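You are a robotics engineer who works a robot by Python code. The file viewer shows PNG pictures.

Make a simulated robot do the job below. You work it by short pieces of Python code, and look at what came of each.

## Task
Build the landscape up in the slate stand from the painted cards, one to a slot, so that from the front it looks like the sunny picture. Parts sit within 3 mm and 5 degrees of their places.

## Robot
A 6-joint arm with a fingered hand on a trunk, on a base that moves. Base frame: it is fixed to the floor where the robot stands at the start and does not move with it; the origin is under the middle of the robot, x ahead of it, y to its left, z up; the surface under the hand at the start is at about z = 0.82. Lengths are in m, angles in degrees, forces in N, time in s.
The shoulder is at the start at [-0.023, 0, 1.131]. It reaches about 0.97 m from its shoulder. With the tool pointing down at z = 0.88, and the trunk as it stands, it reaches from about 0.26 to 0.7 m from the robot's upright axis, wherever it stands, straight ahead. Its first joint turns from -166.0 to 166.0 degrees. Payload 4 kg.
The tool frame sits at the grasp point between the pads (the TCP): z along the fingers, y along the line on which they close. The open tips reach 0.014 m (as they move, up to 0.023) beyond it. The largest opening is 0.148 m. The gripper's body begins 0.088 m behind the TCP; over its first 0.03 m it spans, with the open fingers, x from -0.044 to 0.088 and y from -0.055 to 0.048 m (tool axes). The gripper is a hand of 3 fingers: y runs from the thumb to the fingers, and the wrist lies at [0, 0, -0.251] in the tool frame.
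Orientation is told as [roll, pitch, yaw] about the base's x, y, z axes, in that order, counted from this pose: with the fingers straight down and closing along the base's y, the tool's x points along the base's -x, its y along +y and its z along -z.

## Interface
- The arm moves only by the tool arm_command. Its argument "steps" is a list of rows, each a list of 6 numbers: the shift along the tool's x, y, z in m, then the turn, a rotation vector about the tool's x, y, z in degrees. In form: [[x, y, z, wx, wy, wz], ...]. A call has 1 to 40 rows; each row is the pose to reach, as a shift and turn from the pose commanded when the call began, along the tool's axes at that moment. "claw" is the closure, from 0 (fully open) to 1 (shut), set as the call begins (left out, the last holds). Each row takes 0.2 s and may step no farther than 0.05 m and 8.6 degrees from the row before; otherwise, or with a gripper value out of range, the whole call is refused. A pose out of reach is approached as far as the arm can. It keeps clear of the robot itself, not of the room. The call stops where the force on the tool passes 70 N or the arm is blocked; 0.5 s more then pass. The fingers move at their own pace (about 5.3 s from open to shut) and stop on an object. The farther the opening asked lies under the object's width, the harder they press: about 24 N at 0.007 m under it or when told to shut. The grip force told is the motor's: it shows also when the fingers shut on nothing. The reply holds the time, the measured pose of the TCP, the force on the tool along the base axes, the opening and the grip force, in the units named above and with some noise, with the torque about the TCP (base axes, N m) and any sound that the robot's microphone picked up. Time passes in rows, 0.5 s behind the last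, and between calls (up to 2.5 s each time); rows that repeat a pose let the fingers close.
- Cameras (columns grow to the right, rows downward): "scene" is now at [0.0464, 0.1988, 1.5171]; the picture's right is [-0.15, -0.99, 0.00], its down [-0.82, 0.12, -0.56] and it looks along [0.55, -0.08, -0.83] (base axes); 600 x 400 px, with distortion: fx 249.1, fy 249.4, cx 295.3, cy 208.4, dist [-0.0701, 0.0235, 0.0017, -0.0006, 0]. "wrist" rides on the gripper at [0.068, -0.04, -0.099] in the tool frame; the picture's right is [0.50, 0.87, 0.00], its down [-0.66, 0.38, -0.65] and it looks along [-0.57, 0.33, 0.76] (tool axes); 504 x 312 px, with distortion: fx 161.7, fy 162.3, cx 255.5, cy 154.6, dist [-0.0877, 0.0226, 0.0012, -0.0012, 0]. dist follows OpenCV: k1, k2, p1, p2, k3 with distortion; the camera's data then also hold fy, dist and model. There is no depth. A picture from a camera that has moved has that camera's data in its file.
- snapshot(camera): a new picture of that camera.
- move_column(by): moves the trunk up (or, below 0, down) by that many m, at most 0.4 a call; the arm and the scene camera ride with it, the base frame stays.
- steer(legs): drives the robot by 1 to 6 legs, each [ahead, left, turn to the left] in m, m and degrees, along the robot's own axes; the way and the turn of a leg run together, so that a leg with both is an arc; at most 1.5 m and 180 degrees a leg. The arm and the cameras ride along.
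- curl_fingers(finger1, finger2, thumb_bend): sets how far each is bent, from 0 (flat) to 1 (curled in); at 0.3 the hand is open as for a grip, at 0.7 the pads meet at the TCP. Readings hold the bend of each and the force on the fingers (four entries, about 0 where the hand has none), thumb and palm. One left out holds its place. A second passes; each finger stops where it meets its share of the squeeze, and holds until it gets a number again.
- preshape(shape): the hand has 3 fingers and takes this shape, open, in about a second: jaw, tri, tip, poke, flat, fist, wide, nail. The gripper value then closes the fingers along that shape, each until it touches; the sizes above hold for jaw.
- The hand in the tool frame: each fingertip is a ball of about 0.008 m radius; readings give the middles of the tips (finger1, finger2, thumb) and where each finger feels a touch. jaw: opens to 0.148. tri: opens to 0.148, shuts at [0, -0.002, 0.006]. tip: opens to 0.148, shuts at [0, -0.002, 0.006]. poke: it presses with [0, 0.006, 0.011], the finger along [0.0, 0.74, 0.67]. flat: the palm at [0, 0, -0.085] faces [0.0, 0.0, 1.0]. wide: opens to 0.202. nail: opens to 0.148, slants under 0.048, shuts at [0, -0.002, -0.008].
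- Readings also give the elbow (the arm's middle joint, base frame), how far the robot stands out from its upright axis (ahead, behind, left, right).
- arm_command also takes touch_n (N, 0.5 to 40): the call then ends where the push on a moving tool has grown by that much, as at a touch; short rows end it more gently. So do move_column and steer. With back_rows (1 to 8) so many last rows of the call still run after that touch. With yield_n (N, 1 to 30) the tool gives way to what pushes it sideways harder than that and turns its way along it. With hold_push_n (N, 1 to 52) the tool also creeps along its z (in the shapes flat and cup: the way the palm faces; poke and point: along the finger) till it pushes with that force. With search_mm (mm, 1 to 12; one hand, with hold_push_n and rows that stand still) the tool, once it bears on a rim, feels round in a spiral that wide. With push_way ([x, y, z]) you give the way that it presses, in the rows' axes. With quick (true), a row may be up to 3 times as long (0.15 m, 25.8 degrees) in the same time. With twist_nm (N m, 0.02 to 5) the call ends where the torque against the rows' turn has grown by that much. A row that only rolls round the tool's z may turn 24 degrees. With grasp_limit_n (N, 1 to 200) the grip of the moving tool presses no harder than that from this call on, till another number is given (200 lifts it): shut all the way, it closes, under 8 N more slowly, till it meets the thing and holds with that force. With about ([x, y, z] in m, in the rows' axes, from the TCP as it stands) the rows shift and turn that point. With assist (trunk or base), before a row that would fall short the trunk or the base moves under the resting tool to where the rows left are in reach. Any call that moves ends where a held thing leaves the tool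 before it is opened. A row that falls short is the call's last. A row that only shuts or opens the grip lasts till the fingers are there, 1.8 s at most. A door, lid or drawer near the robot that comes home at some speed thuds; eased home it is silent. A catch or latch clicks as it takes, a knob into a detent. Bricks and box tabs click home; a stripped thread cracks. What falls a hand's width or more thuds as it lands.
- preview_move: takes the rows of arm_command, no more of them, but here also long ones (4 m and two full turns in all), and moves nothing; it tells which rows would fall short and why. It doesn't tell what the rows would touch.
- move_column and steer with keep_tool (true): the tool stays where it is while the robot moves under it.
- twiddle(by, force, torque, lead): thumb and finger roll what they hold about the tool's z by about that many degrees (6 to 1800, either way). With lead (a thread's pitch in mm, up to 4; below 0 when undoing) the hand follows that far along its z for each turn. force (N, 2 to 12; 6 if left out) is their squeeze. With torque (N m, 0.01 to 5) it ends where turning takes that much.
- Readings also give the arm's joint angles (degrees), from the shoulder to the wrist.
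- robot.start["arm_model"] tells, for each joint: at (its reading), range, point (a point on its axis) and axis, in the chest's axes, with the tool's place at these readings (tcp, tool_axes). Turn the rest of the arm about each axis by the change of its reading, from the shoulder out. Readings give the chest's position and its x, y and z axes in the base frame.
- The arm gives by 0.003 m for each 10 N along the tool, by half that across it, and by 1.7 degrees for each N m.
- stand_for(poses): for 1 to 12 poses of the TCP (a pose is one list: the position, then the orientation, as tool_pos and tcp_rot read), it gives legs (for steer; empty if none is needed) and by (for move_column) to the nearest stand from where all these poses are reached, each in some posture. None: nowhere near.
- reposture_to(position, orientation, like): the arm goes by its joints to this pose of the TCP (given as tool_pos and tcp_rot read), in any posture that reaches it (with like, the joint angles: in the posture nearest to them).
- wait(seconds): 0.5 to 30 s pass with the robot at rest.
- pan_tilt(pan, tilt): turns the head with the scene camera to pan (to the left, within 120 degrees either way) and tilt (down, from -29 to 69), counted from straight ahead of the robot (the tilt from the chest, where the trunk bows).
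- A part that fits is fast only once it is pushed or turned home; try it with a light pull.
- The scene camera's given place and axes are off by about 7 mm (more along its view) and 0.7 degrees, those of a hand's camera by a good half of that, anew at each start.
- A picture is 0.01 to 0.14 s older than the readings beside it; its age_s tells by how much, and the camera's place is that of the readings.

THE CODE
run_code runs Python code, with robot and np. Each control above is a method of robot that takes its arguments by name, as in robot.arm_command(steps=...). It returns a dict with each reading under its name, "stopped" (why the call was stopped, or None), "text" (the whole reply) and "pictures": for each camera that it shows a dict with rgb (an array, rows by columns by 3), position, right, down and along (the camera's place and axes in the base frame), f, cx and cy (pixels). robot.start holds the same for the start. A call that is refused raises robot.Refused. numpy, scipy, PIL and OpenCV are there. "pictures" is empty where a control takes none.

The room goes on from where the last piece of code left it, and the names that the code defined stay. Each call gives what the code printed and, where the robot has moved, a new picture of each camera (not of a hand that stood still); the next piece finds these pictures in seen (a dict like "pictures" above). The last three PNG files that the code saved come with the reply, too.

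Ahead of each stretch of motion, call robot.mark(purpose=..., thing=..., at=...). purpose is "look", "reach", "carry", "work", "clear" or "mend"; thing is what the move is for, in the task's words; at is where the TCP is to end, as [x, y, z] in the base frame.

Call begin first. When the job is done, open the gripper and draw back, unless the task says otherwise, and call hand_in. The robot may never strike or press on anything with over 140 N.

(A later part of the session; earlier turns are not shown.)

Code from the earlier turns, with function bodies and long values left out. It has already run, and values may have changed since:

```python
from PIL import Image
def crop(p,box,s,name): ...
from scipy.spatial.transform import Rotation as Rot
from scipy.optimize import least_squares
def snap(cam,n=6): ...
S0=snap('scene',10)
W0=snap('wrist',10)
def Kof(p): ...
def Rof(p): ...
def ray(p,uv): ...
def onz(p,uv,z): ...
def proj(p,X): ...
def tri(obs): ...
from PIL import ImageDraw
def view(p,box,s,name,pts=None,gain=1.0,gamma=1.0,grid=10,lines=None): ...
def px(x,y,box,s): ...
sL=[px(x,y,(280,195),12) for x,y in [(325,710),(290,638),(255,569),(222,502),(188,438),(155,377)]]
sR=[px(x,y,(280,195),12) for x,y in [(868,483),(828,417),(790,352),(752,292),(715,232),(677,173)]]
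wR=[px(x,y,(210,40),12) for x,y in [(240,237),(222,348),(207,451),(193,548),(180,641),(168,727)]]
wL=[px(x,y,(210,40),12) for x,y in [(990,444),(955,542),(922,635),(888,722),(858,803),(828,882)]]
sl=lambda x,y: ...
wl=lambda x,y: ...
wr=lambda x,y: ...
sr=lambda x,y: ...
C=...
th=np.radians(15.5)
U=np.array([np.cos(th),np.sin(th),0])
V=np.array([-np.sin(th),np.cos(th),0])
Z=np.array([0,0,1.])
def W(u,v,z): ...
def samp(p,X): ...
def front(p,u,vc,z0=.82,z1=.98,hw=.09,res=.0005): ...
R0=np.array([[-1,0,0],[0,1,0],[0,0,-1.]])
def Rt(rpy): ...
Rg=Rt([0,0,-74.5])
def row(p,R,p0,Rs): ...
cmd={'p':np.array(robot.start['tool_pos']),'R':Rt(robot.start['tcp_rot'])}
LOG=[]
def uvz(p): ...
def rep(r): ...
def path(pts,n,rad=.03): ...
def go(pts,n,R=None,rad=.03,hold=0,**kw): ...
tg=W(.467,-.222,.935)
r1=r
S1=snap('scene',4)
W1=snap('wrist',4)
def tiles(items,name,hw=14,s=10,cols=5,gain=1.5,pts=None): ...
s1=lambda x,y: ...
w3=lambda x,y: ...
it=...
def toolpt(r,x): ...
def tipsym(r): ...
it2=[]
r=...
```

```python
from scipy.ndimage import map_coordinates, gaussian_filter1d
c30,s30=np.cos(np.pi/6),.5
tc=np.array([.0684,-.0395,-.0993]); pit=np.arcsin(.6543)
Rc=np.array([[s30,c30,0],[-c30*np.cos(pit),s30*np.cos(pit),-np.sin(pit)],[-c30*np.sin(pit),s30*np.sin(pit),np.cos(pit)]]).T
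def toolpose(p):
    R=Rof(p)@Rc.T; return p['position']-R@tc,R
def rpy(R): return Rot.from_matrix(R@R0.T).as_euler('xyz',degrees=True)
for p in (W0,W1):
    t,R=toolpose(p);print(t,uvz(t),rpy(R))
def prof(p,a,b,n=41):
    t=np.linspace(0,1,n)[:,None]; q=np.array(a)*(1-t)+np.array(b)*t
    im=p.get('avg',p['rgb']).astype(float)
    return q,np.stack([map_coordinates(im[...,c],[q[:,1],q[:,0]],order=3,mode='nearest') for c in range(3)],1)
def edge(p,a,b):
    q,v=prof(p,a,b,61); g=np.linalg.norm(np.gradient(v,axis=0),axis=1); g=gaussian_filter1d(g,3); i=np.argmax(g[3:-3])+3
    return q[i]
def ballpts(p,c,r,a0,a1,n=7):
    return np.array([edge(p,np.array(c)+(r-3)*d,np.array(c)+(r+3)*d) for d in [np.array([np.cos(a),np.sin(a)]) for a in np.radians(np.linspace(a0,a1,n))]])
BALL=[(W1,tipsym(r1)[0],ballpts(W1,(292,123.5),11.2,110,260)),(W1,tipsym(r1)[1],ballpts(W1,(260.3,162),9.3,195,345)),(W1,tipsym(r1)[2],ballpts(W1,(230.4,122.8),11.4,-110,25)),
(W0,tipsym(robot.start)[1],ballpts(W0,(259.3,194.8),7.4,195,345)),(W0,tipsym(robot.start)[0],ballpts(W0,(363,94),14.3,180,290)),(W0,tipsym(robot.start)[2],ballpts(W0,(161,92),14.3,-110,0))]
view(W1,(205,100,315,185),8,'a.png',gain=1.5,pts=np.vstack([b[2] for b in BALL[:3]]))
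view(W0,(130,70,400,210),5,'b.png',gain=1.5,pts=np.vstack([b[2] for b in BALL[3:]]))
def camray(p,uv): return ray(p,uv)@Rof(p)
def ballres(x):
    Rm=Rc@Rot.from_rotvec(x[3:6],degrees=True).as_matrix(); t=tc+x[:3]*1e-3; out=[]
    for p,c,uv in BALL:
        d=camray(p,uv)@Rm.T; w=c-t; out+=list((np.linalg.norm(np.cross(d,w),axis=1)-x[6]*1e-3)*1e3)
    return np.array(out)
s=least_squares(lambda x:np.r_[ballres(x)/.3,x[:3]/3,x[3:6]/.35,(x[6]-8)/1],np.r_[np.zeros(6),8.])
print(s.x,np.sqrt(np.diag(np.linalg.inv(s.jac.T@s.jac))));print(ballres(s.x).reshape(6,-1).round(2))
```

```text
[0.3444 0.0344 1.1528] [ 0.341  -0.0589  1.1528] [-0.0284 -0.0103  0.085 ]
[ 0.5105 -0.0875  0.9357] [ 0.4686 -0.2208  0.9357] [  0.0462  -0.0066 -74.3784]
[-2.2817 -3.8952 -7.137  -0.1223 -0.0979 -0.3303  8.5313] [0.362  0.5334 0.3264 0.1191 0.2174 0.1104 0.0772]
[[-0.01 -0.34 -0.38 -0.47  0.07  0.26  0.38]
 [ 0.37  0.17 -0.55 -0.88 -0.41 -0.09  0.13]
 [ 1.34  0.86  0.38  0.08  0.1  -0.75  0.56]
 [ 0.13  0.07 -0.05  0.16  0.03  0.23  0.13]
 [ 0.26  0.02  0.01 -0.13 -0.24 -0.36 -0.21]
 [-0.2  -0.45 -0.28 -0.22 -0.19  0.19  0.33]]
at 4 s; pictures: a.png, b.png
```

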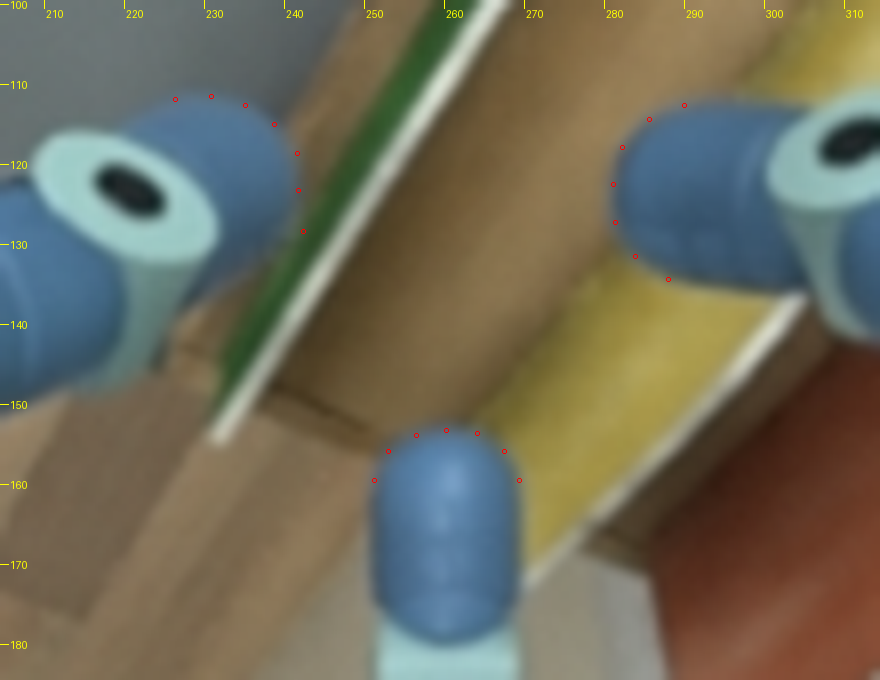

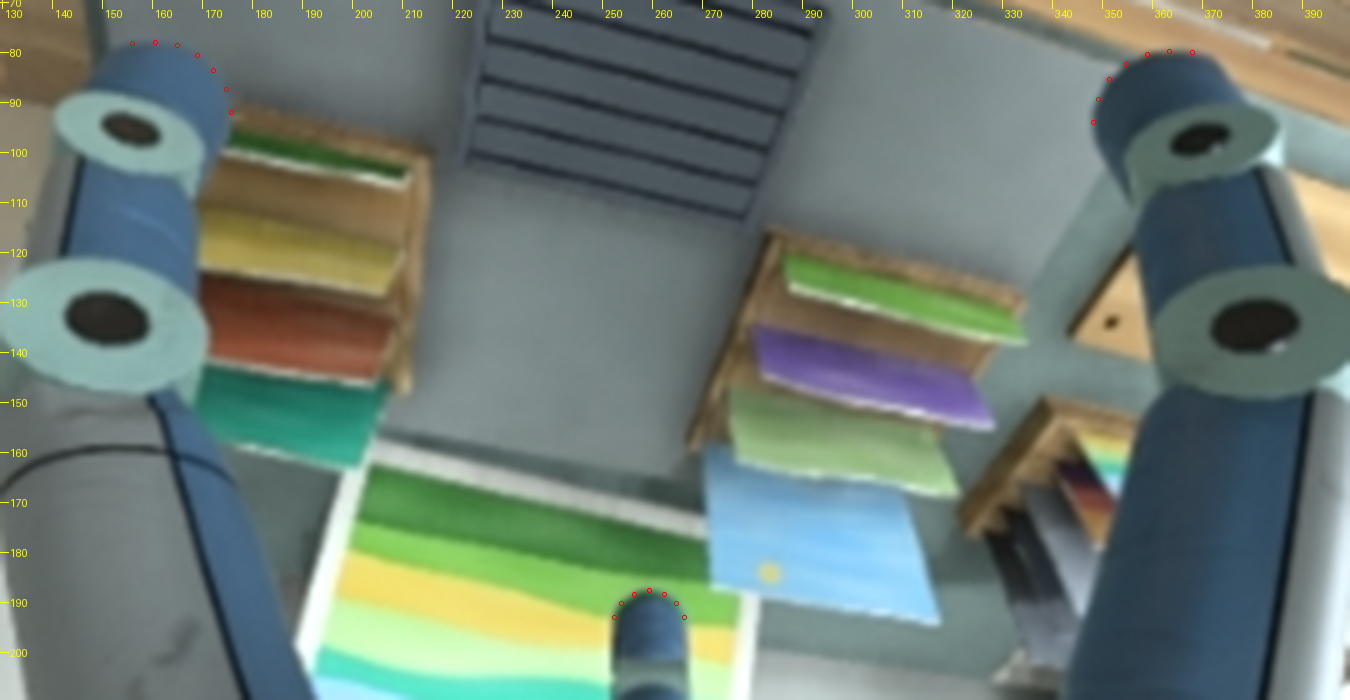

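```python
VIEWS={'W0':W0,'W1':W1}
wa=lambda x,y:px(x,y,(270,0),11); wb=lambda x,y:px(x,y,(205,100),11); wc=lambda x,y:px(x,y,(340,90),11)
OBS=[] # (name, view, uv, sigma)
for k,(a,b) in C.items():
    if not k.startswith('rack'): OBS+=[(k,'S',a,.35),(k,'W0',b,.35)]
OBS+=[('tealL','S',(322.7,154.4),.35),('tealL','W0',(201.6,163.3),.5),('tealL','W1',wc(971,720),.35),
('redL','W1',wc(521,339),.35),('yelL','W1',wa(851,962),.35),('dgL','W1',wa(310,545),.35),('dgL','S',(341.4,200.0),.35),('dgL','W0',(210.5,106.4),.4),
('dgR','S',(379.2,184.4),.4),('dgR','W1',wb(298,608),.35),('yelR','S',sr(774,408),.4),
('tabC','S',(408.8,223.8),.6),('tabC','W0',(137.9,16.8),.5),('tabC','W1',(137.4,109.2),.5),
('picBR','S',(312.7,156),.35),('picBR','W0',(203.8,162),.35),
('rrFL','W1',wa(243,370),.4),('rrFL','W0',wr(672,226),.6),('rrBL','W1',wc(541,248),.4),('rrBL','W0',wr(630,760),.6),('rrBL','S',(316.5,170.8),.6),('rrFL','S',(339.3,204.6),.6),
('redR','W1',(291.2,202.2),.5),('tealR','W1',(316.2,215.2),.5)]
for i in range(6):
    OBS+=[(f'sL{i}','S',sL[i],.35),(f'sL{i}','W0',wL[i],.35),(f'sR{i}','W0',wR[i],.35)]
    if i not in(3,4): OBS+=[(f'sR{i}','S',sR[i],.35)]
TIPS=[('W0',tipsym(robot.start)[0],(343,213.8)),('W0',tipsym(robot.start)[1],(326.2,156.2)),('W0',tipsym(robot.start)[2],(394,176.2)),
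('W1',tipsym(r1)[0],(354.9,179.7)),('W1',tipsym(r1)[1],(368,175)),('W1',tipsym(r1)[2],(368.9,187.4))]
EXTRA=[]
def mk(p,pos,R):
    q=dict(p); q['position']=pos; q['right'],q['down'],q['along']=R.T; return q
def wcam(p,m,d=np.zeros(6)):
    t,R=toolpose(p); t=t+d[:3]*1e-3; R=Rot.from_rotvec(d[3:],degrees=True).as_matrix()@R
    q=mk(p,t+R@(tc+m[:3]*1e-3),R@Rc@Rot.from_rotvec(m[3:6],degrees=True).as_matrix()); q['t']=t;q['R']=R; return q
def scam(p,m): return mk(p,p['position']+m[:3]*1e-3,Rof(p)@Rot.from_rotvec(m[3:6],degrees=True).as_matrix())
def axes(dy):
    a=th+np.radians(dy); return np.array([np.cos(a),np.sin(a),0]),np.array([-np.sin(a),np.cos(a),0])
def BA(wball=.6,verbose=True,wsig=.5):
    names=sorted({o[0] for o in OBS if not(o[0][0]=='s' and o[0][-1].isdigit())})
    par={'wm':np.r_[s.x],'sm':np.zeros(6),'stand':np.array([348,-43,845,0,20,152.]),'yawR':np.zeros(1),'yawL':np.zeros(1),'w':np.array([150.])}
    for v in VIEWS: par['d'+v]=np.zeros(6)
    for n in names:
        ob=[((S0 if o[1]=='S' else VIEWS[o[1]]),o[2]) for o in OBS if o[0]==n]
        par[n]=uvz(tri(ob)[0] if len(ob)>1 else onz(ob[0][0],ob[0][1],.91)[0])*1e3
    for f in EXTRA: par.update(f.par)
    keys=list(par); idx=np.cumsum([0]+[len(par[k]) for k in keys])
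    un=lambda x:{k:x[idx[i]:idx[i+1]] for i,k in enumerate(keys)}
    def res(x,show=False):
        q=un(x); cams={v:wcam(p,q['wm'],q['d'+v]) for v,p in VIEWS.items()}; cams['S']=scam(S0,q['sm'])
        st=q['stand']; a,b=axes(st[3]); X={n:W(*q[n])*1e-3 for n in names}
        for i in range(6):
            c=W(*st[:3])+a*st[4]*i; X[f'sL{i}']=(c+b*st[5]/2)*1e-3; X[f'sR{i}']=(c-b*st[5]/2)*1e-3
        out=[]
        for v in cams:
            o=[o for o in OBS if o[1]==v]
            if not o: continue
            e=proj(cams[v],[X[k[0]] for k in o])-np.array([k[2] for k in o]); out+=list((e/np.array([[k[3]] for k in o])).ravel())
            if show: print(v,[(k[0],ee.round(1).tolist()) for k,ee in zip(o,e) if np.abs(ee).max()>1.5*k[3]])
        for v,c,uv in TIPS:
            e=proj(cams['S'],cams[v]['t']+cams[v]['R']@c)[0]-uv; out+=list(e/.5)
            if show: print('tip',e.round(1),end=' ')
        for n in names:
            if n.endswith('L') and n[:-1]+'R' in names and not n.startswith('r'+'r') and not n.startswith('rl'):
                aa,bb=axes(q['yawR'][0] if q[n][1]<0 else q['yawL'][0]); d=(X[n]-X[n[:-1]+'R'])*1e3
                out+=[d@aa/.4,(d@bb-q['w'][0])/.2]
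        out+=[(q['skyL'][2]-q['skyR'][2])/.3,(q['rrFL'][2]-q['rrBL'][2])/.2,(X['rrFL']-X['rrBL'])@axes(q['yawR'][0])[1]*1e3/.2,(q['w'][0]-150)/wsig]
        for v in VIEWS: out+=list(q['d'+v][:3]/.4)+list(q['d'+v][3:]/.06)
        out+=list(ballres(q['wm'])/wball)+list(q['wm'][:3]/4.5)+list(q['wm'][3:6]/.4)+[(q['wm'][6]-8.3)/.5]+list(q['sm'][:3]/8)+list(q['sm'][3:]/.7)
        for f in EXTRA: out+=list(f(q,cams,X,show))
        return np.array(out)
    sol=least_squares(res,np.concatenate([par[k] for k in keys]),loss='soft_l1',f_scale=2,x_scale='jac',max_nfev=25)
    q=un(sol.x); sd=un(np.sqrt(np.diag(np.linalg.pinv(sol.jac.T@sol.jac))))
    if verbose:
        res(sol.x,True);print('cost',sol.cost)
        for k in keys: print(k,q[k].round(2),sd[k].round(2))
    return q
q=BA(50,wsig=10);print();q=BA(1.0,wsig=10)
```

```text
W0 []
W1 []
S [('redL', [0.4, -0.5]), ('rrFL', [0.1, 1.3])]
tip [ 0.1 -0.4] tip [0.  0.2] tip [0.1 0.1] tip [ 0. -0.] tip [-0.3  0.2] tip [-0.3 -0.5] cost 21.81154462300217
wm [-1.04 -3.97 -4.48 -0.61 -0.31 -0.11  8.3 ] [1.31 1.56 1.67 0.22 0.26 0.23 0.5 ]
sm [ 6.68 -4.8   0.95 -0.31  0.01 -0.63] [2.39 2.01 2.56 0.19 0.18 0.25]
stand [349.38 -48.88 854.51   0.36  19.82 150.07] [1.27 1.07 2.91 0.3  0.17 0.98]
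yawR [0.35] [0.33]
yawL [-0.09] [0.49]
w [149.91] [1.09]
dW0 [ 0.07  0.01  0.    0.   -0.01 -0.01] [0.39 0.39 0.39 0.06 0.06 0.06]
dW1 [-0.08  0.01 -0.01 -0.    0.    0.01] [0.4  0.39 0.4  0.06 0.06 0.06]
dgL [ 470.16 -153.36  862.53] [1.42 1.12 2.82]
dgR [ 471.09 -303.25  867.29] [1.16 1.73 2.45]
grL [466.74 205.24 880.52] [2.82 1.95 3.86]
grR [466.56  55.33 883.32] [2.3  1.37 3.68]
paleL [565.18 205.79 910.73] [3.42 2.05 3.89]
paleR [564.95  55.92 917.81] [2.95 1.52 3.65]
picBR [ 703.68 -165.56  840.58] [6.75 3.13 7.07]
purL [515.4  205.28 900.32] [3.07 1.97 3.78]
purR [515.15  55.38 899.88] [2.57 1.42 3.62]
redL [ 569.23 -153.13  907.94] [2.05 1.43 2.48]
redR [ 570.03 -303.06  912.93] [1.84 2.01 2.46]
rrBL [ 629.12 -144.17  844.3 ] [3.61 1.66 3.73]
rrFL [ 460.78 -145.21  844.3 ] [1.49 1.08 3.73]
skyL [621.78 206.22 967.87] [3.75 2.11 3.41]
skyR [621.47  56.3  967.81] [3.29 1.63 3.4 ]
sun [621.09  94.47 950.1 ] [3.76 1.79 3.78]
tabC [ 319.59 -334.75  817.89] [1.08 1.65 2.61]
tealL [ 615.01 -152.98  931.91] [2.26 1.6  2.34]
tealR [ 615.91 -302.89  921.52] [2.07 2.16 2.51]
yelL [ 519.77 -153.19  893.05] [2.16 1.28 3.25]
yelR [ 520.63 -303.1   897.37] [1.99 1.88 3.32]

W0 []
W1 []
S [('redL', [0.4, -0.6]), ('rrFL', [0.2, 1.3])]
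tip [-0.  -0.5] tip [0.1 0.2] tip [-0.   0.2] tip [-0.   0.2] tip [-0.3  0.4] tip [-0.4 -0.3] cost 26.548790844203886
wm [-1.62 -3.9  -6.4  -0.45 -0.24 -0.3   8.57] [0.47 0.55 0.7  0.14 0.15 0.15 0.23]
sm [ 5.59 -4.27  0.81 -0.23  0.06 -0.77] [2.13 1.87 2.48 0.15 0.15 0.18]
stand [349.06 -49.34 855.18   0.55  19.84 150.3 ] [0.89 0.74 2.47 0.22 0.17 0.95]
yawR [0.51] [0.24]
yawL [0.14] [0.44]
w [149.79] [1.06]
dW0 [ 0.06 -0.   -0.01  0.01 -0.01 -0.02] [0.39 0.39 0.39 0.06 0.06 0.06]
dW1 [-0.08  0.01  0.   -0.    0.    0.02] [0.39 0.39 0.39 0.06 0.06 0.06]
dgL [ 469.89 -153.44  863.92] [0.85 0.59 2.27]
dgR [ 471.23 -303.21  868.92] [0.79 1.24 1.73]
grL [465.42 205.1  881.52] [2.   1.88 3.07]
grR [465.84  55.31 884.23] [1.82 1.15 3.15]
paleL [563.77 205.9  911.62] [2.58 1.94 3.01]
paleR [564.12  56.14 918.76] [2.42 1.22 2.98]
picBR [ 702.67 -164.83  842.45] [6.2  2.45 6.36]
purL [514.04 205.27 901.26] [2.24 1.88 2.94]
purR [514.4   55.48 900.82] [2.07 1.15 3.02]
redL [ 569.02 -152.93  909.46] [1.58 0.71 1.66]
redR [ 570.23 -302.75  914.31] [1.54 1.33 1.62]
rrBL [ 628.46 -143.72  845.96] [3.23 0.92 3.11]
rrFL [ 460.38 -145.25  845.96] [0.93 0.61 3.11]
skyL [620.35 206.54 968.7 ] [2.9  1.94 2.5 ]
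skyR [620.64  56.74 968.65] [2.72 1.26 2.5 ]
sun [620.01  94.86 951.04] [3.22 1.49 3.07]
tabC [ 319.77 -335.34  819.77] [0.92 1.46 2.13]
tealL [ 614.74 -152.67  933.39] [1.76 0.78 1.38]
tealR [ 616.06 -302.46  922.78] [1.76 1.37 1.6 ]
yelL [ 519.7  -153.15  894.37] [1.71 0.63 2.59]
yelR [ 520.97 -302.95  898.58] [1.73 1.28 2.83]
at 4 s; pictures: none, as the robot has not moved
```

```python
Rg=Rt([0,0,-74.1])
r2=go([W(.4730,-.2290,.875)],7,R=Rg)
W2=snap('wrist',4); S2=snap('scene',4); VIEWS['W2']=W2
t,R=toolpose(W2);print(uvz(t),rpy(R))
view(W2,(0,0,504,312),3,'a.png',gain=1.3,grid=50)
c=wcam(W2,q['wm'])
tiles([(n,W2,proj(c,W(*q[n])*1e-3)[0]) for n in ['dgL','dgR','yelL','yelR','redL','redR','tealL','tealR','rrFL','rrBL','tabC']],'b.png',cols=4)
```

```text
t 5.6 stop None uvz [ 0.4743 -0.2285  0.8751] rot [0.0, -0.2, -74.4] F [-0.3 -0.2  0.4] M [ 0.01 -0.    0.  ] w 0.0384 gf 0.1 ff [0.0, 0.0, 0.1, 0.0, 0.1, 0.1] 
 tips [[0.0233, 0.0131, 0.0054], [-0.0228, 0.0128, 0.0064], [0.0006, -0.0271, 0.0058]] cmd [ 0.473 -0.229  0.875]
{"joints allow a turn about the tool's z of": [200.0, -140.0]}
[ 0.474  -0.2302  0.8762] [  0.0379   0.0343 -74.3314]
at 6 s; pictures: scene, wrist, a.png, b.png
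```

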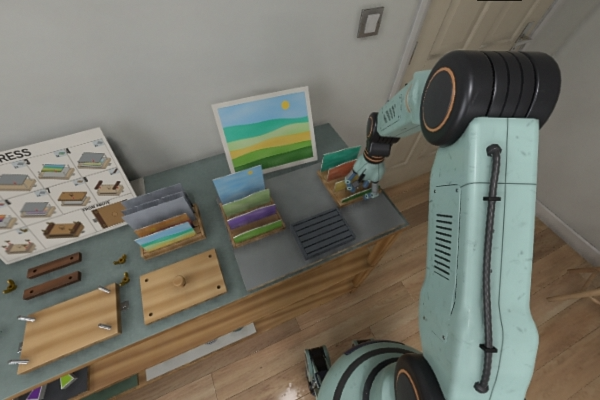

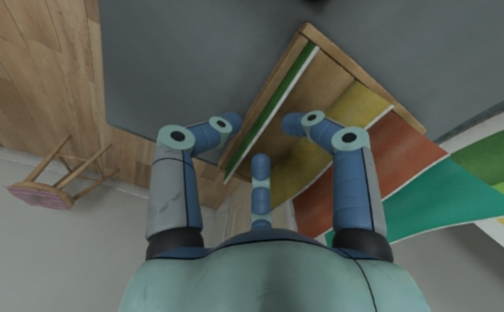

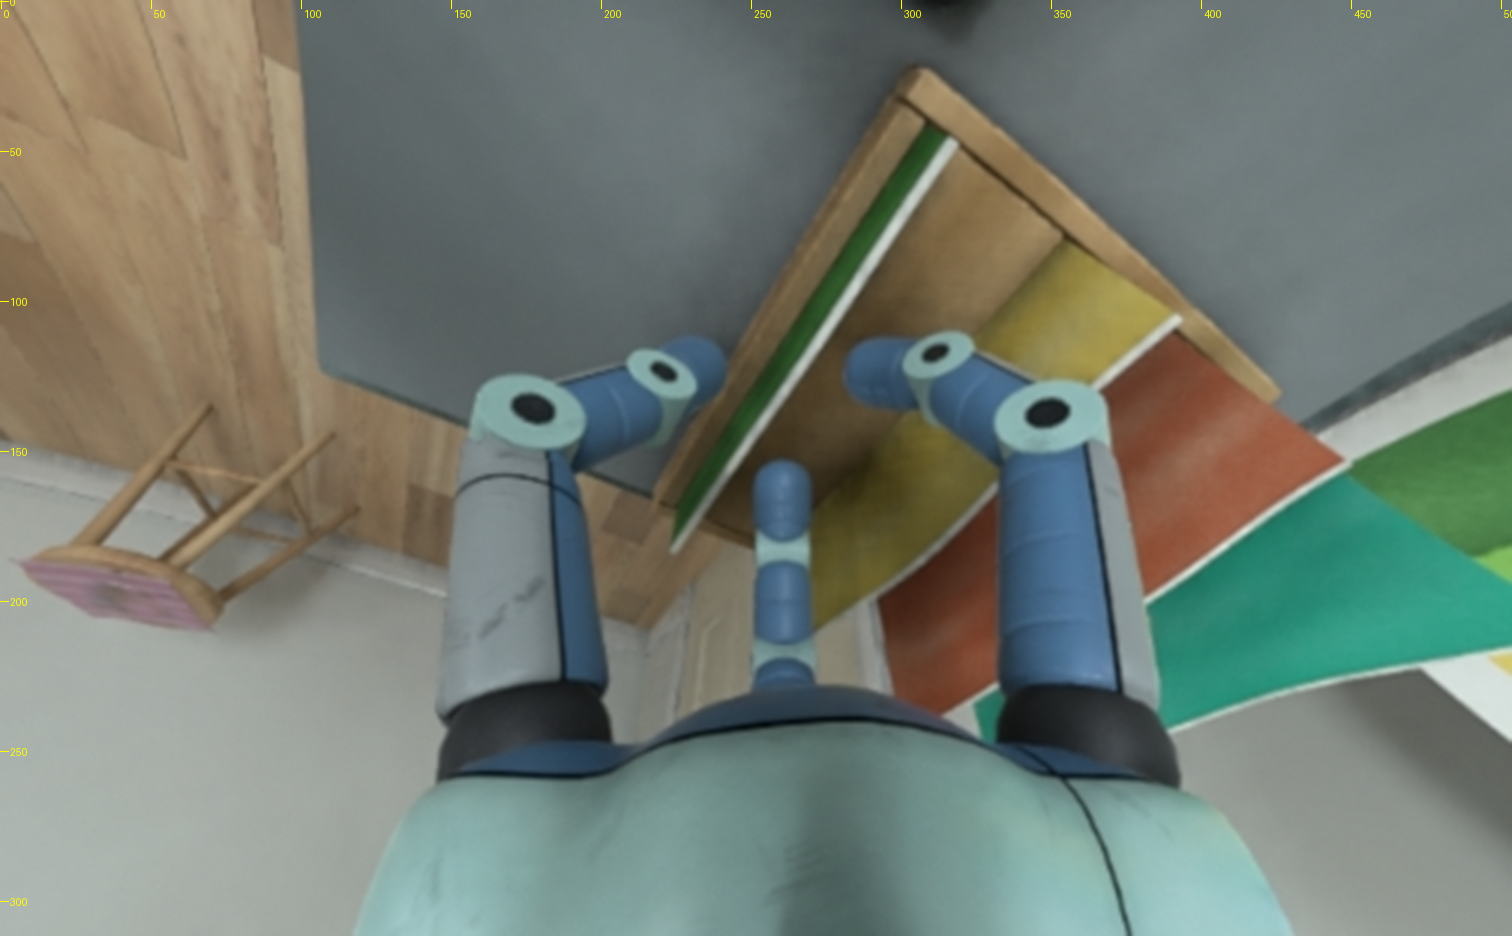

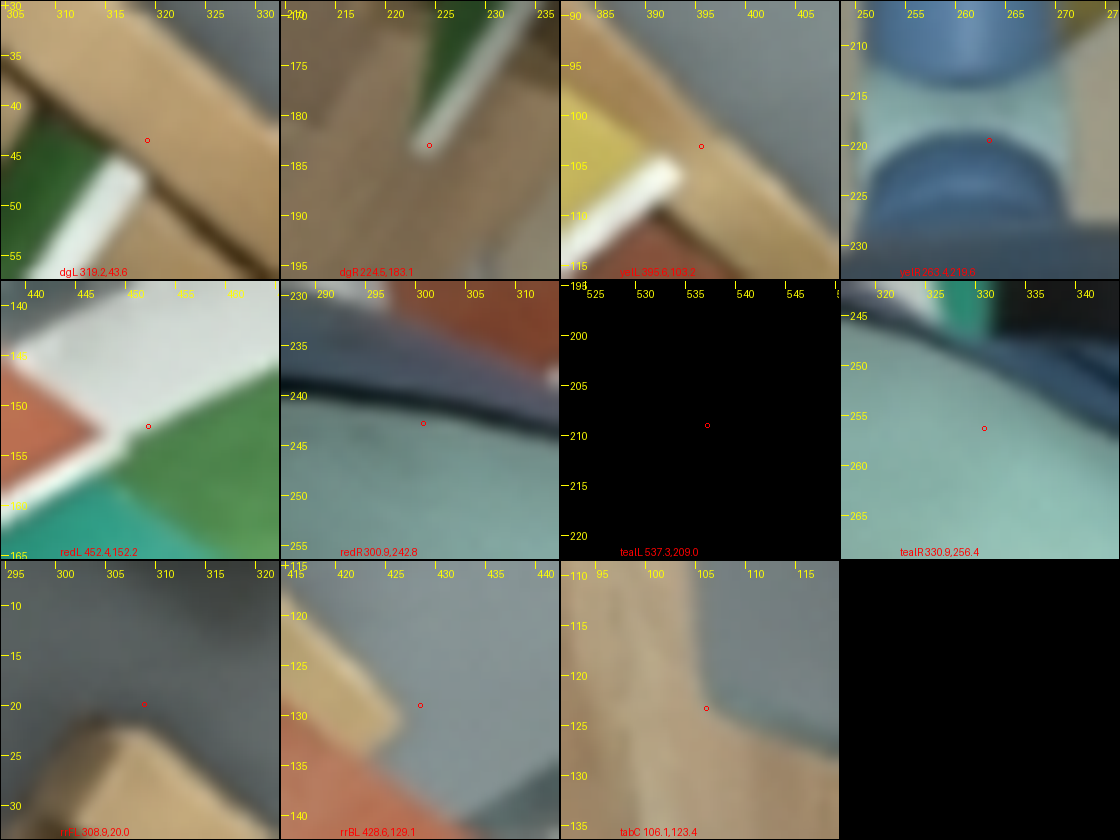

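```python
AM=robot.start['arm_model']
def fk(r):
    R=np.eye(3);t=np.zeros(3)
    for j in range(7):
        ax=np.array(AM['axis'][j]); 
        if not ax.any(): continue
        Rj=Rot.from_rotvec(ax/np.linalg.norm(ax)*(r['joint angles'][j]-AM['at'][j]),degrees=True).as_matrix(); pt=np.array(AM['point'][j])
        t=t+R@(pt-Rj@pt); R=R@Rj
    Cx=np.array(r['chest axes']).T
    return Cx@(R@AM['tcp']+t)+r['chest position'],Cx@R@np.array(AM['tool_axes']).T
for r,p in ((robot.start,W0),(r1,W1),(r2,W2)):
    t,R=fk(r); print(uvz(t),rpy(R),uvz(r['tool_pos']),uvz(toolpose(p)[0]))
print(seen['wrist']['position'],W2['position'])
def rawpose(p):
    R=Rof(p)@Rc.T; return p['position']-R@tc,R
def toolpose(p): return p['tp'] if 'tp' in p else rawpose(p)
def fuse(p,r):
    t,R=rawpose(p); t2,R2=np.array(r['tool_pos']),Rt(r['tcp_rot'])
    p['tp']=((t+t2)/2,Rot.from_matrix([R,R2]).mean([2,1]).as_matrix())
for r,p in ((robot.start,W0),(r1,W1),(r2,W2)): fuse(p,r)
OBS+=[('dgL','W2',(317.8,46.1),.35),('dgR','W2',(223.3,184.0),.35),('yelL','W2',(392.9,105.7),.35),('redL','W2',(449.7,153.7),.5),('rrFL','W2',(306.8,21.5),.5),('rrBL','W2',(427.1,130.3),.4),('tabC','W2',(106,123.8),.5)]
q=BA(1.0,wsig=.5)
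```

```text
[ 0.3411 -0.0589  1.153 ] [ 0.0439 -0.0868 -0.0265] [ 0.3402 -0.0586  1.1523] [ 0.341  -0.0589  1.1528]
[ 0.4677 -0.2216  0.9356] [ -0.0566  -0.0211 -74.3343] [ 0.468  -0.2216  0.9361] [ 0.4686 -0.2208  0.9357]
[ 0.4733 -0.2299  0.8757] [ -0.0612  -0.0562 -74.2903] [ 0.4743 -0.2285  0.8751] [ 0.474  -0.2302  0.8762]
[ 0.4617 -0.04    0.9755] [ 0.4617 -0.04    0.9755]
W0 []
W1 []
W2 []
S [('redL', [0.3, -0.6]), ('rrFL', [0.2, 1.4])]
tip [ 0.  -0.5] tip [0.1 0.2] tip [-0.1  0.3] tip [0.  0.1] tip [-0.3  0.4] tip [-0.4 -0.3] cost 28.672493658952106
wm [-1.38 -3.72 -6.37 -0.49 -0.34 -0.34  8.57] [0.45 0.53 0.7  0.13 0.14 0.15 0.23]
sm [ 4.78 -3.55  0.52 -0.17  0.13 -0.77] [1.85 1.81 1.85 0.15 0.14 0.18]
stand [348.88 -49.67 854.68   0.51  19.86 150.44] [0.82 0.67 1.93 0.22 0.15 0.75]
yawR [0.4] [0.2]
yawL [0.09] [0.43]
w [149.98] [0.44]
dW0 [ 0.09 -0.04  0.04  0.   -0.02 -0.02] [0.39 0.38 0.39 0.06 0.06 0.06]
dW1 [-0.   -0.04 -0.1   0.    0.    0.01] [0.31 0.3  0.33 0.06 0.06 0.05]
dW2 [-0.1   0.09  0.06 -0.01 -0.    0.01] [0.32 0.31 0.34 0.06 0.06 0.06]
dgL [ 469.75 -154.05  864.26] [0.67 0.47 1.68]
dgR [ 470.76 -304.02  868.98] [0.55 0.67 0.97]
grL [465.62 204.98 880.66] [1.71 1.18 2.42]
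grR [465.92  55.   883.58] [1.64 1.   2.79]
paleL [564.08 205.75 910.82] [2.08 1.24 2.43]
paleR [564.32  55.8  918.15] [2.05 1.07 2.61]
picBR [ 703.01 -165.7   841.96] [5.87 2.39 6.03]
purL [514.29 205.14 900.44] [1.85 1.18 2.33]
purR [514.53  55.16 900.19] [1.8  1.01 2.64]
redL [ 569.22 -153.45  908.78] [1.09 0.6  1.07]
redR [ 570.13 -303.46  914.27] [1.06 0.77 1.26]
rrBL [ 628.72 -144.52  845.14] [2.28 0.78 1.93]
rrFL [ 460.01 -145.74  845.14] [0.67 0.5  1.93]
skyL [620.72 206.4  968.06] [2.23 1.28 2.06]
skyR [620.91  56.41 968.02] [2.19 1.12 2.06]
sun [620.27  94.56 950.47] [2.8  1.26 2.75]
tabC [ 319.16 -335.93  819.53] [0.83 1.18 1.5 ]
tealL [ 614.9  -153.26  932.96] [1.37 0.72 1.18]
tealR [ 615.93 -303.24  922.7 ] [1.32 0.87 1.35]
yelL [ 520.   -153.87  893.55] [1.11 0.51 1.4 ]
yelR [ 520.97 -303.87  898.18] [1.15 0.71 2.31]
at 6 s; pictures: none, as the robot has not moved
```

```python
def fuse(p,r):
    t,R=rawpose(p); t2,R2=np.array(r['tool_pos']),Rt(r['tcp_rot']); t3,R3=fk(r)
    p['tp']=((t+t2+2*t3)/4,Rot.from_matrix([R,R2,R3]).mean([2,1,2]).as_matrix())
for r,p in ((robot.start,W0),(r1,W1),(r2,W2)): fuse(p,r)
def onu(p,uv,u,v0=-.229,dy=.4):
    a,b=axes(dy); d=ray(p,uv); return p['position']+d*(((W(u,v0,0)-p['position'])@a)/(d@a))[:,None]
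view(W2,(270,15,370,115),11,'a.png',gain=1.6)
view(W2,(205,100,305,195),11,'b.png',gain=1.8)
c=wcam(W2,q['wm']);c1=wcam(W1,q['wm'])
def fview(p,u,vc,name,z0=.82,z1=.91,dy=.4,gain=1.6,res=.00015,hw=.09,save=True):
    a,b=axes(dy); vv,zz=np.meshgrid(np.arange(hw,-hw,-res),np.arange(z1,z0,-res))
    im=Image.fromarray(np.clip(gain*samp(p,W(u,vc,0)+vv[...,None]*b+zz[...,None]*Z),0,255).astype(np.uint8)); d=ImageDraw.Draw(im)
    for z in np.arange(np.ceil(z0*100)/100,z1,.01):
        y=(z1-z)/res; d.text((2,y-5),f'{z:.2f}',fill='red')
        for v in np.arange(-.075,.076,.025): x=(hw-v)/res; d.line([x-4,y,x+4,y],fill='red');d.line([x,y-4,x,y+4],fill='red')
    if save: im.save(name)
    return np.array(im)
Image.fromarray(np.vstack([fview(c,.4687,-.229,'',save=False),fview(c,.5188,-.229,'',save=False)])).save('c.png')
```

```text
at 6 s; pictures: a.png, b.png, c.png
```

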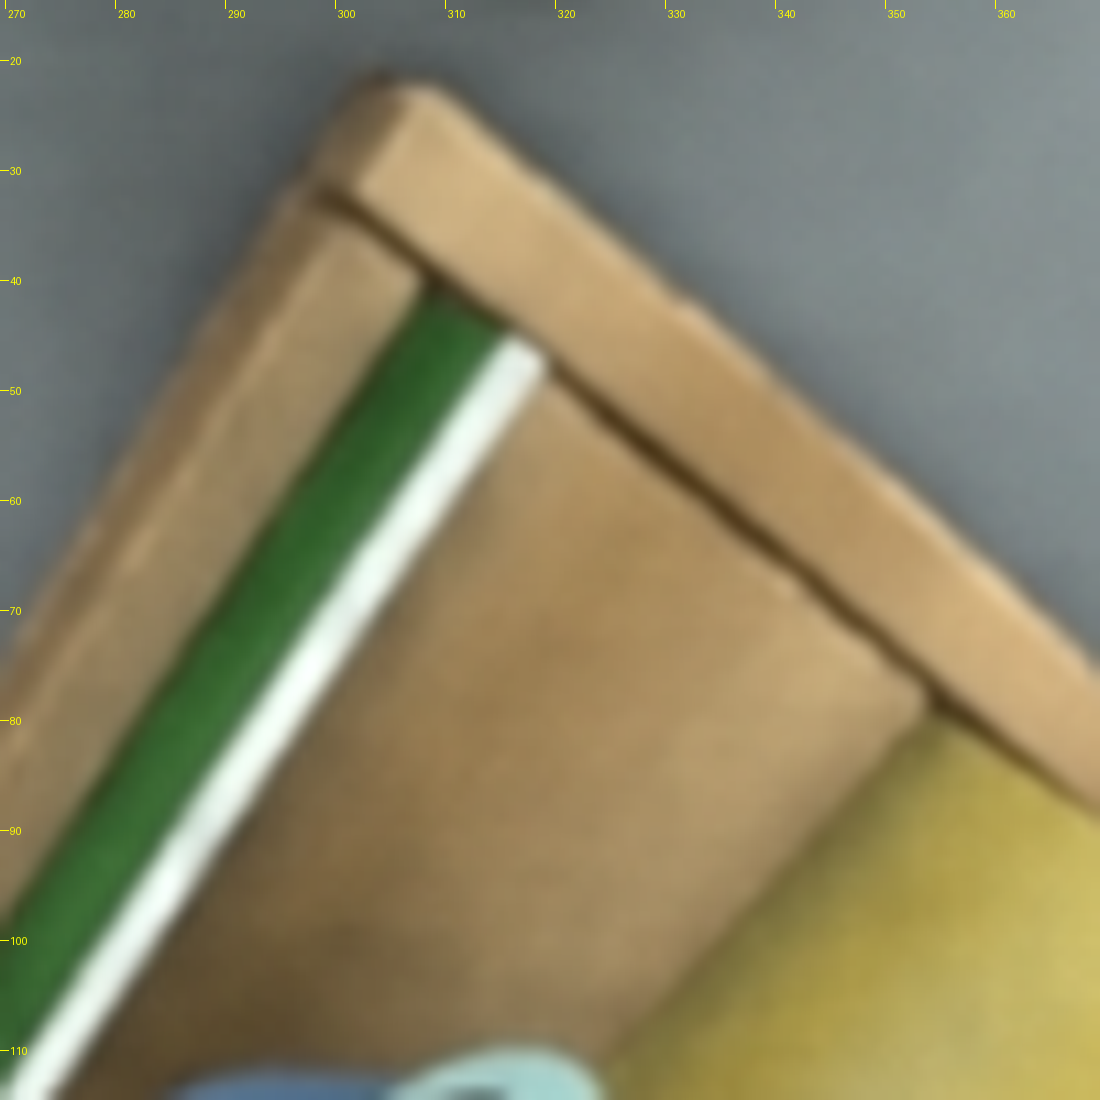

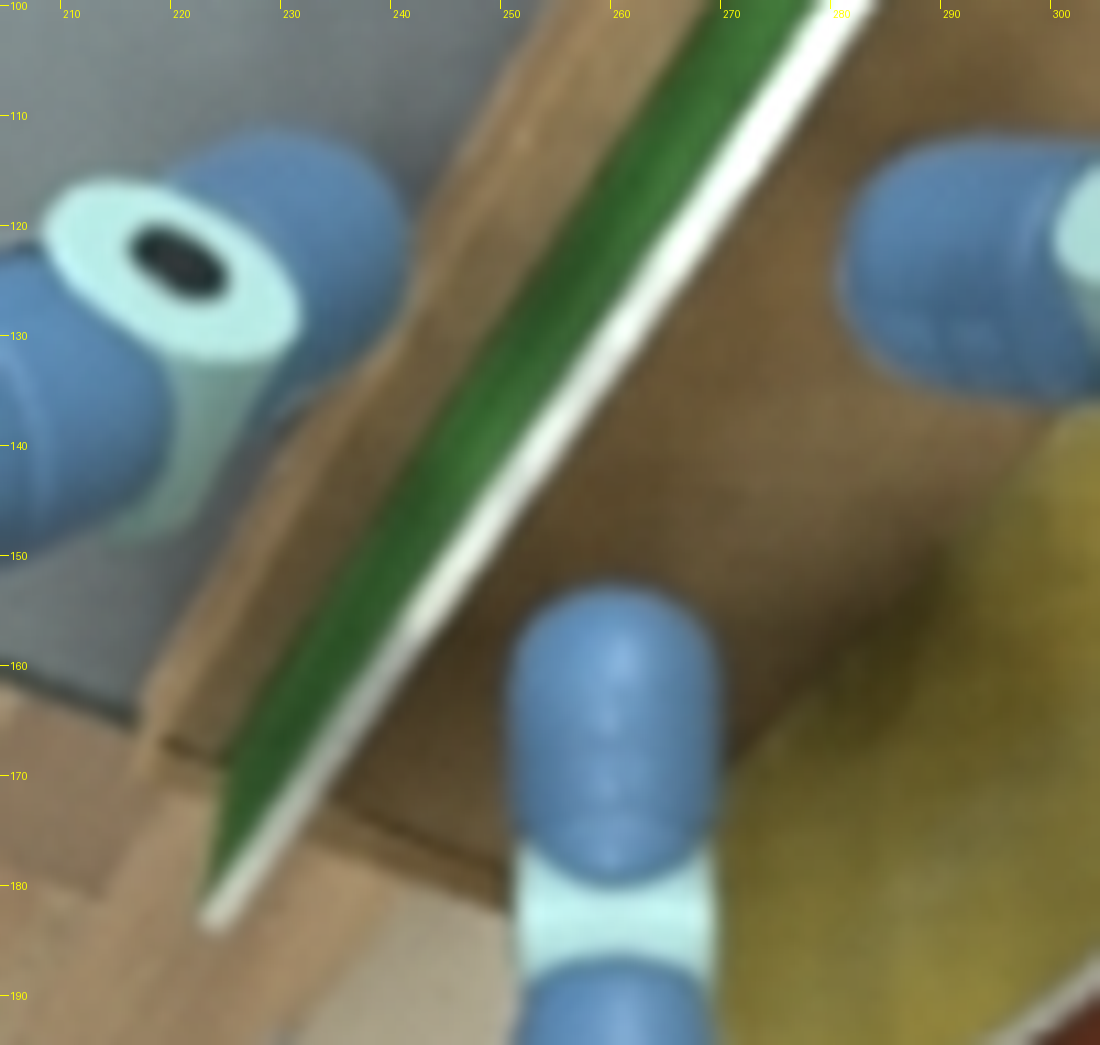

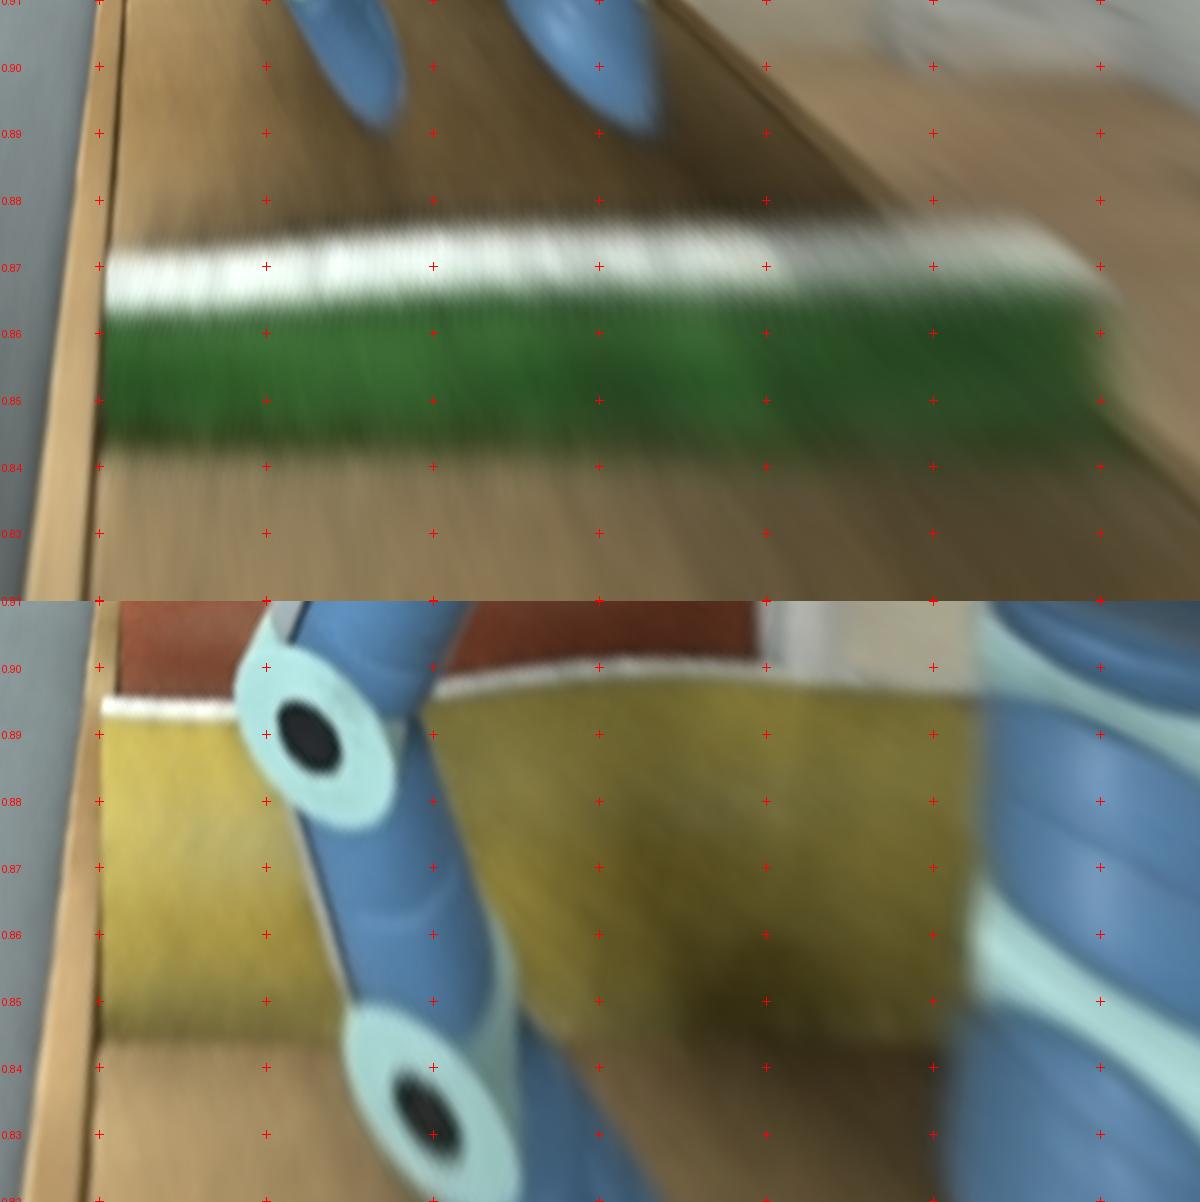

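```python
def look(name,r,n=4):
    w=snap('wrist',n); fuse(w,r); w['rd']=r; PICS[name]=w; PICS['S'+name]=snap('scene',n)
    t,R=toolpose(w); print(name,'pose',(uvz(t)*1e3).round(1),rpy(R).round(2),'minus cmd',(uvz(t-cmd['p'])*1e3).round(1)); return w
PICS={}
r3=go([cmd['p']+W(0,.0004,-.0105)],3,hold=6,claw=1,grasp_limit_n=12)
W3=look('3',r3)
print(r3['text'])
view(W3,(190,0,400,210),5,'a.png',gain=1.6)
```

```text
t 7.9 stop None uvz [ 0.4736 -0.2276  0.8641] rot [0.0, -0.2, -74.4] F [-0.8 -0.5 -0.5] M [-0.02  0.01  0.01] w 0.0026 gf 12.1 ff [0.1, 0.1, 0.0, 0.0, 11.7, 0.0] 
 tips [[0.0063, 0.0033, 0.0049], [-0.0056, 0.004, 0.0051], [0.0007, -0.01, 0.0072]] cmd [ 0.473  -0.2286  0.8645]
{'mean force': [-0.47, -0.18, 0.14], 'touch': [None, None, [-0.0001, -0.0035, 0.0061]], "joints allow a turn about the tool's z of": [200.0, -140.0]}
3 pose [ 473.6 -229.   865.4] [ -0.02  -0.12 -74.33] minus cmd [ 0.6 -0.4  0.9]
time: 7.9
tool_pos: [0.5172, -0.0928, 0.8641]
tcp_rot: [0.0, -0.2, -74.4]
force: [-0.6, -0.7, -0.5]
mean force: [-0.47, -0.18, 0.14]
moment: [-0.02, 0.01, 0.01]
grip_width: 0.0026
grasp_force: 12.1
shape: jaw
bend: [0.71, 0.71, 0.69]
finger forces: [0.1, 0.1, 0.0, 0.0, 11.7, 0.0]
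fingertips: [[0.0063, 0.0033, 0.0049], [-0.0056, 0.004, 0.0051], [0.0007, -0.01, 0.0072]]
touch: [-, -, [-0.0001, -0.0035, 0.0061]]
joint angles: [9.8, 39.8, 0.0, 93.7, 1.8, 39.3, -26.8]
elbow: [0.2742, -0.0473, 1.3603]
joints allow a turn about the tool's z of: [200.0, -140.0]
trunk travel left (down, up): [-0.28, 0.037]
robot x, y, heading: [0.0002, 0.0018, -0.4]
stands out: [0.571, 0.274, 0.344, 0.26]
chest position: [-0.0524, -0.0011, 1.1358]
chest axes: [[0.992, 0.0, -0.1262], [0.0, 1.0, 0.0], [0.1262, 0.0, 0.992]]
head pan, tilt: [-8.5, 56.3]
at 8 s; pictures: scene, wrist, a.png
```

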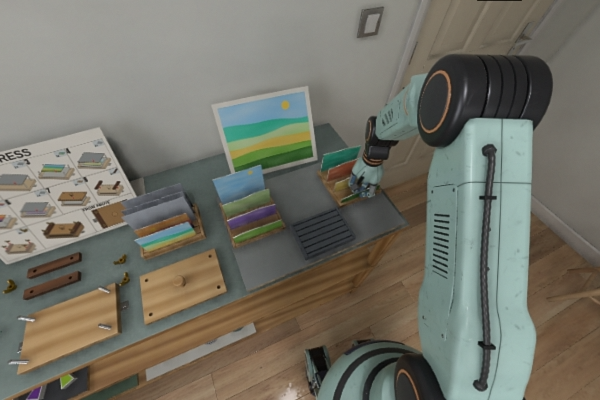

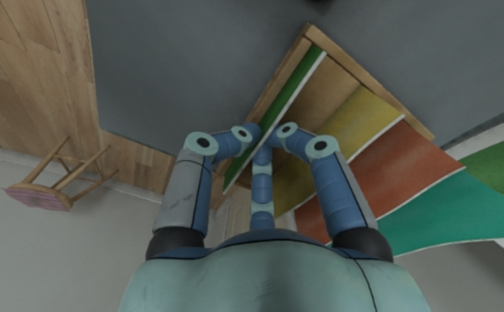

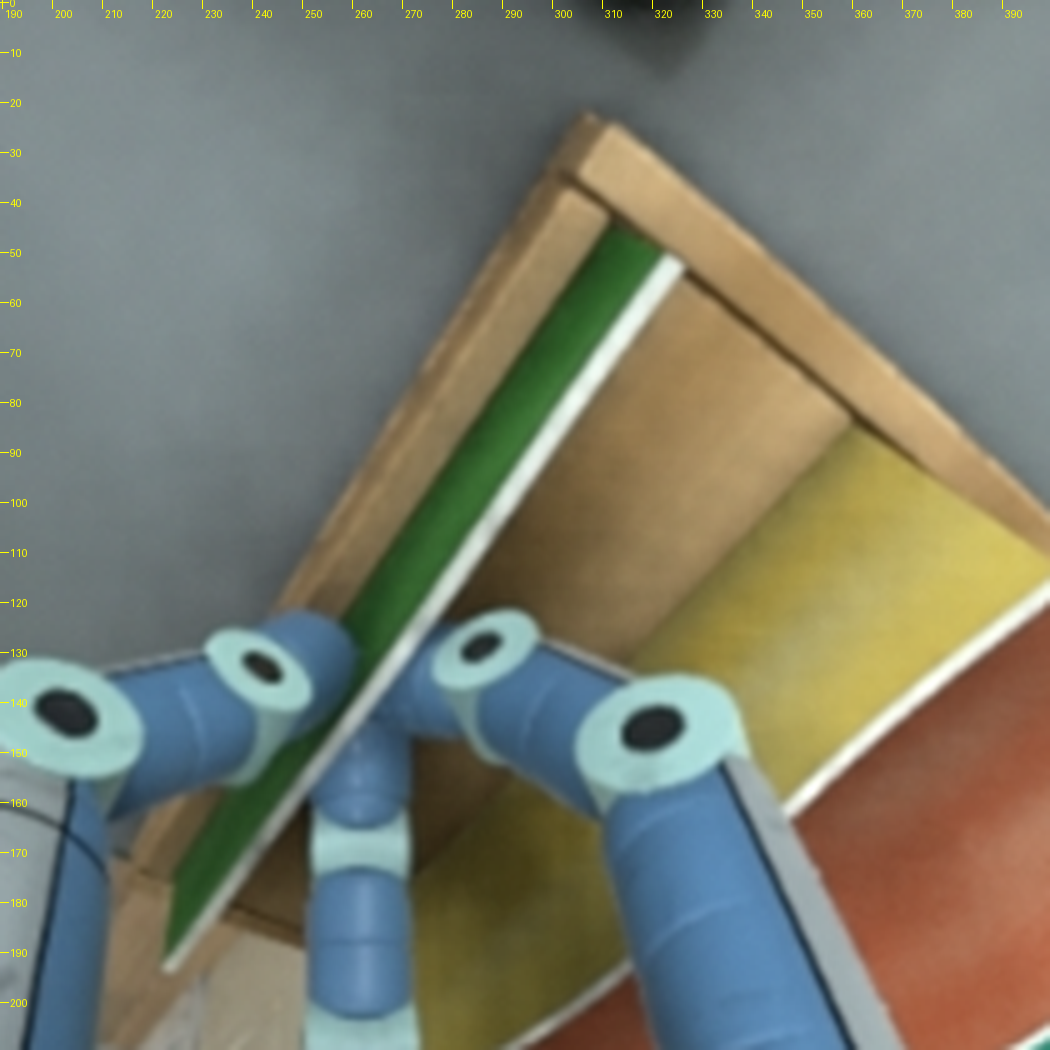

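```python
c=wcam(W3,q['wm'])
tiles([(n,W3,proj(c,W(*q[n])*1e-3)[0]) for n in ['dgL','dgR','yelL','redL','rrFL','rrBL','tabC']],'b.png',cols=4)
def circ(c,X,rad):
    d=X-c['position']; d/=np.linalg.norm(d); a=np.cross(d,Z);a/=np.linalg.norm(a);b=np.cross(d,a)
    return proj(c,[X+rad*(np.cos(t)*a+np.sin(t)*b) for t in np.linspace(0,2*np.pi,40)])
view(W3,(225,105,305,175),14,'a.png',gain=1.8,lines=[circ(c,c['t']+c['R']@np.array(x),.008) for x in r3['fingertips']])
```

```text
at 8 s; pictures: b.png, a.png
```

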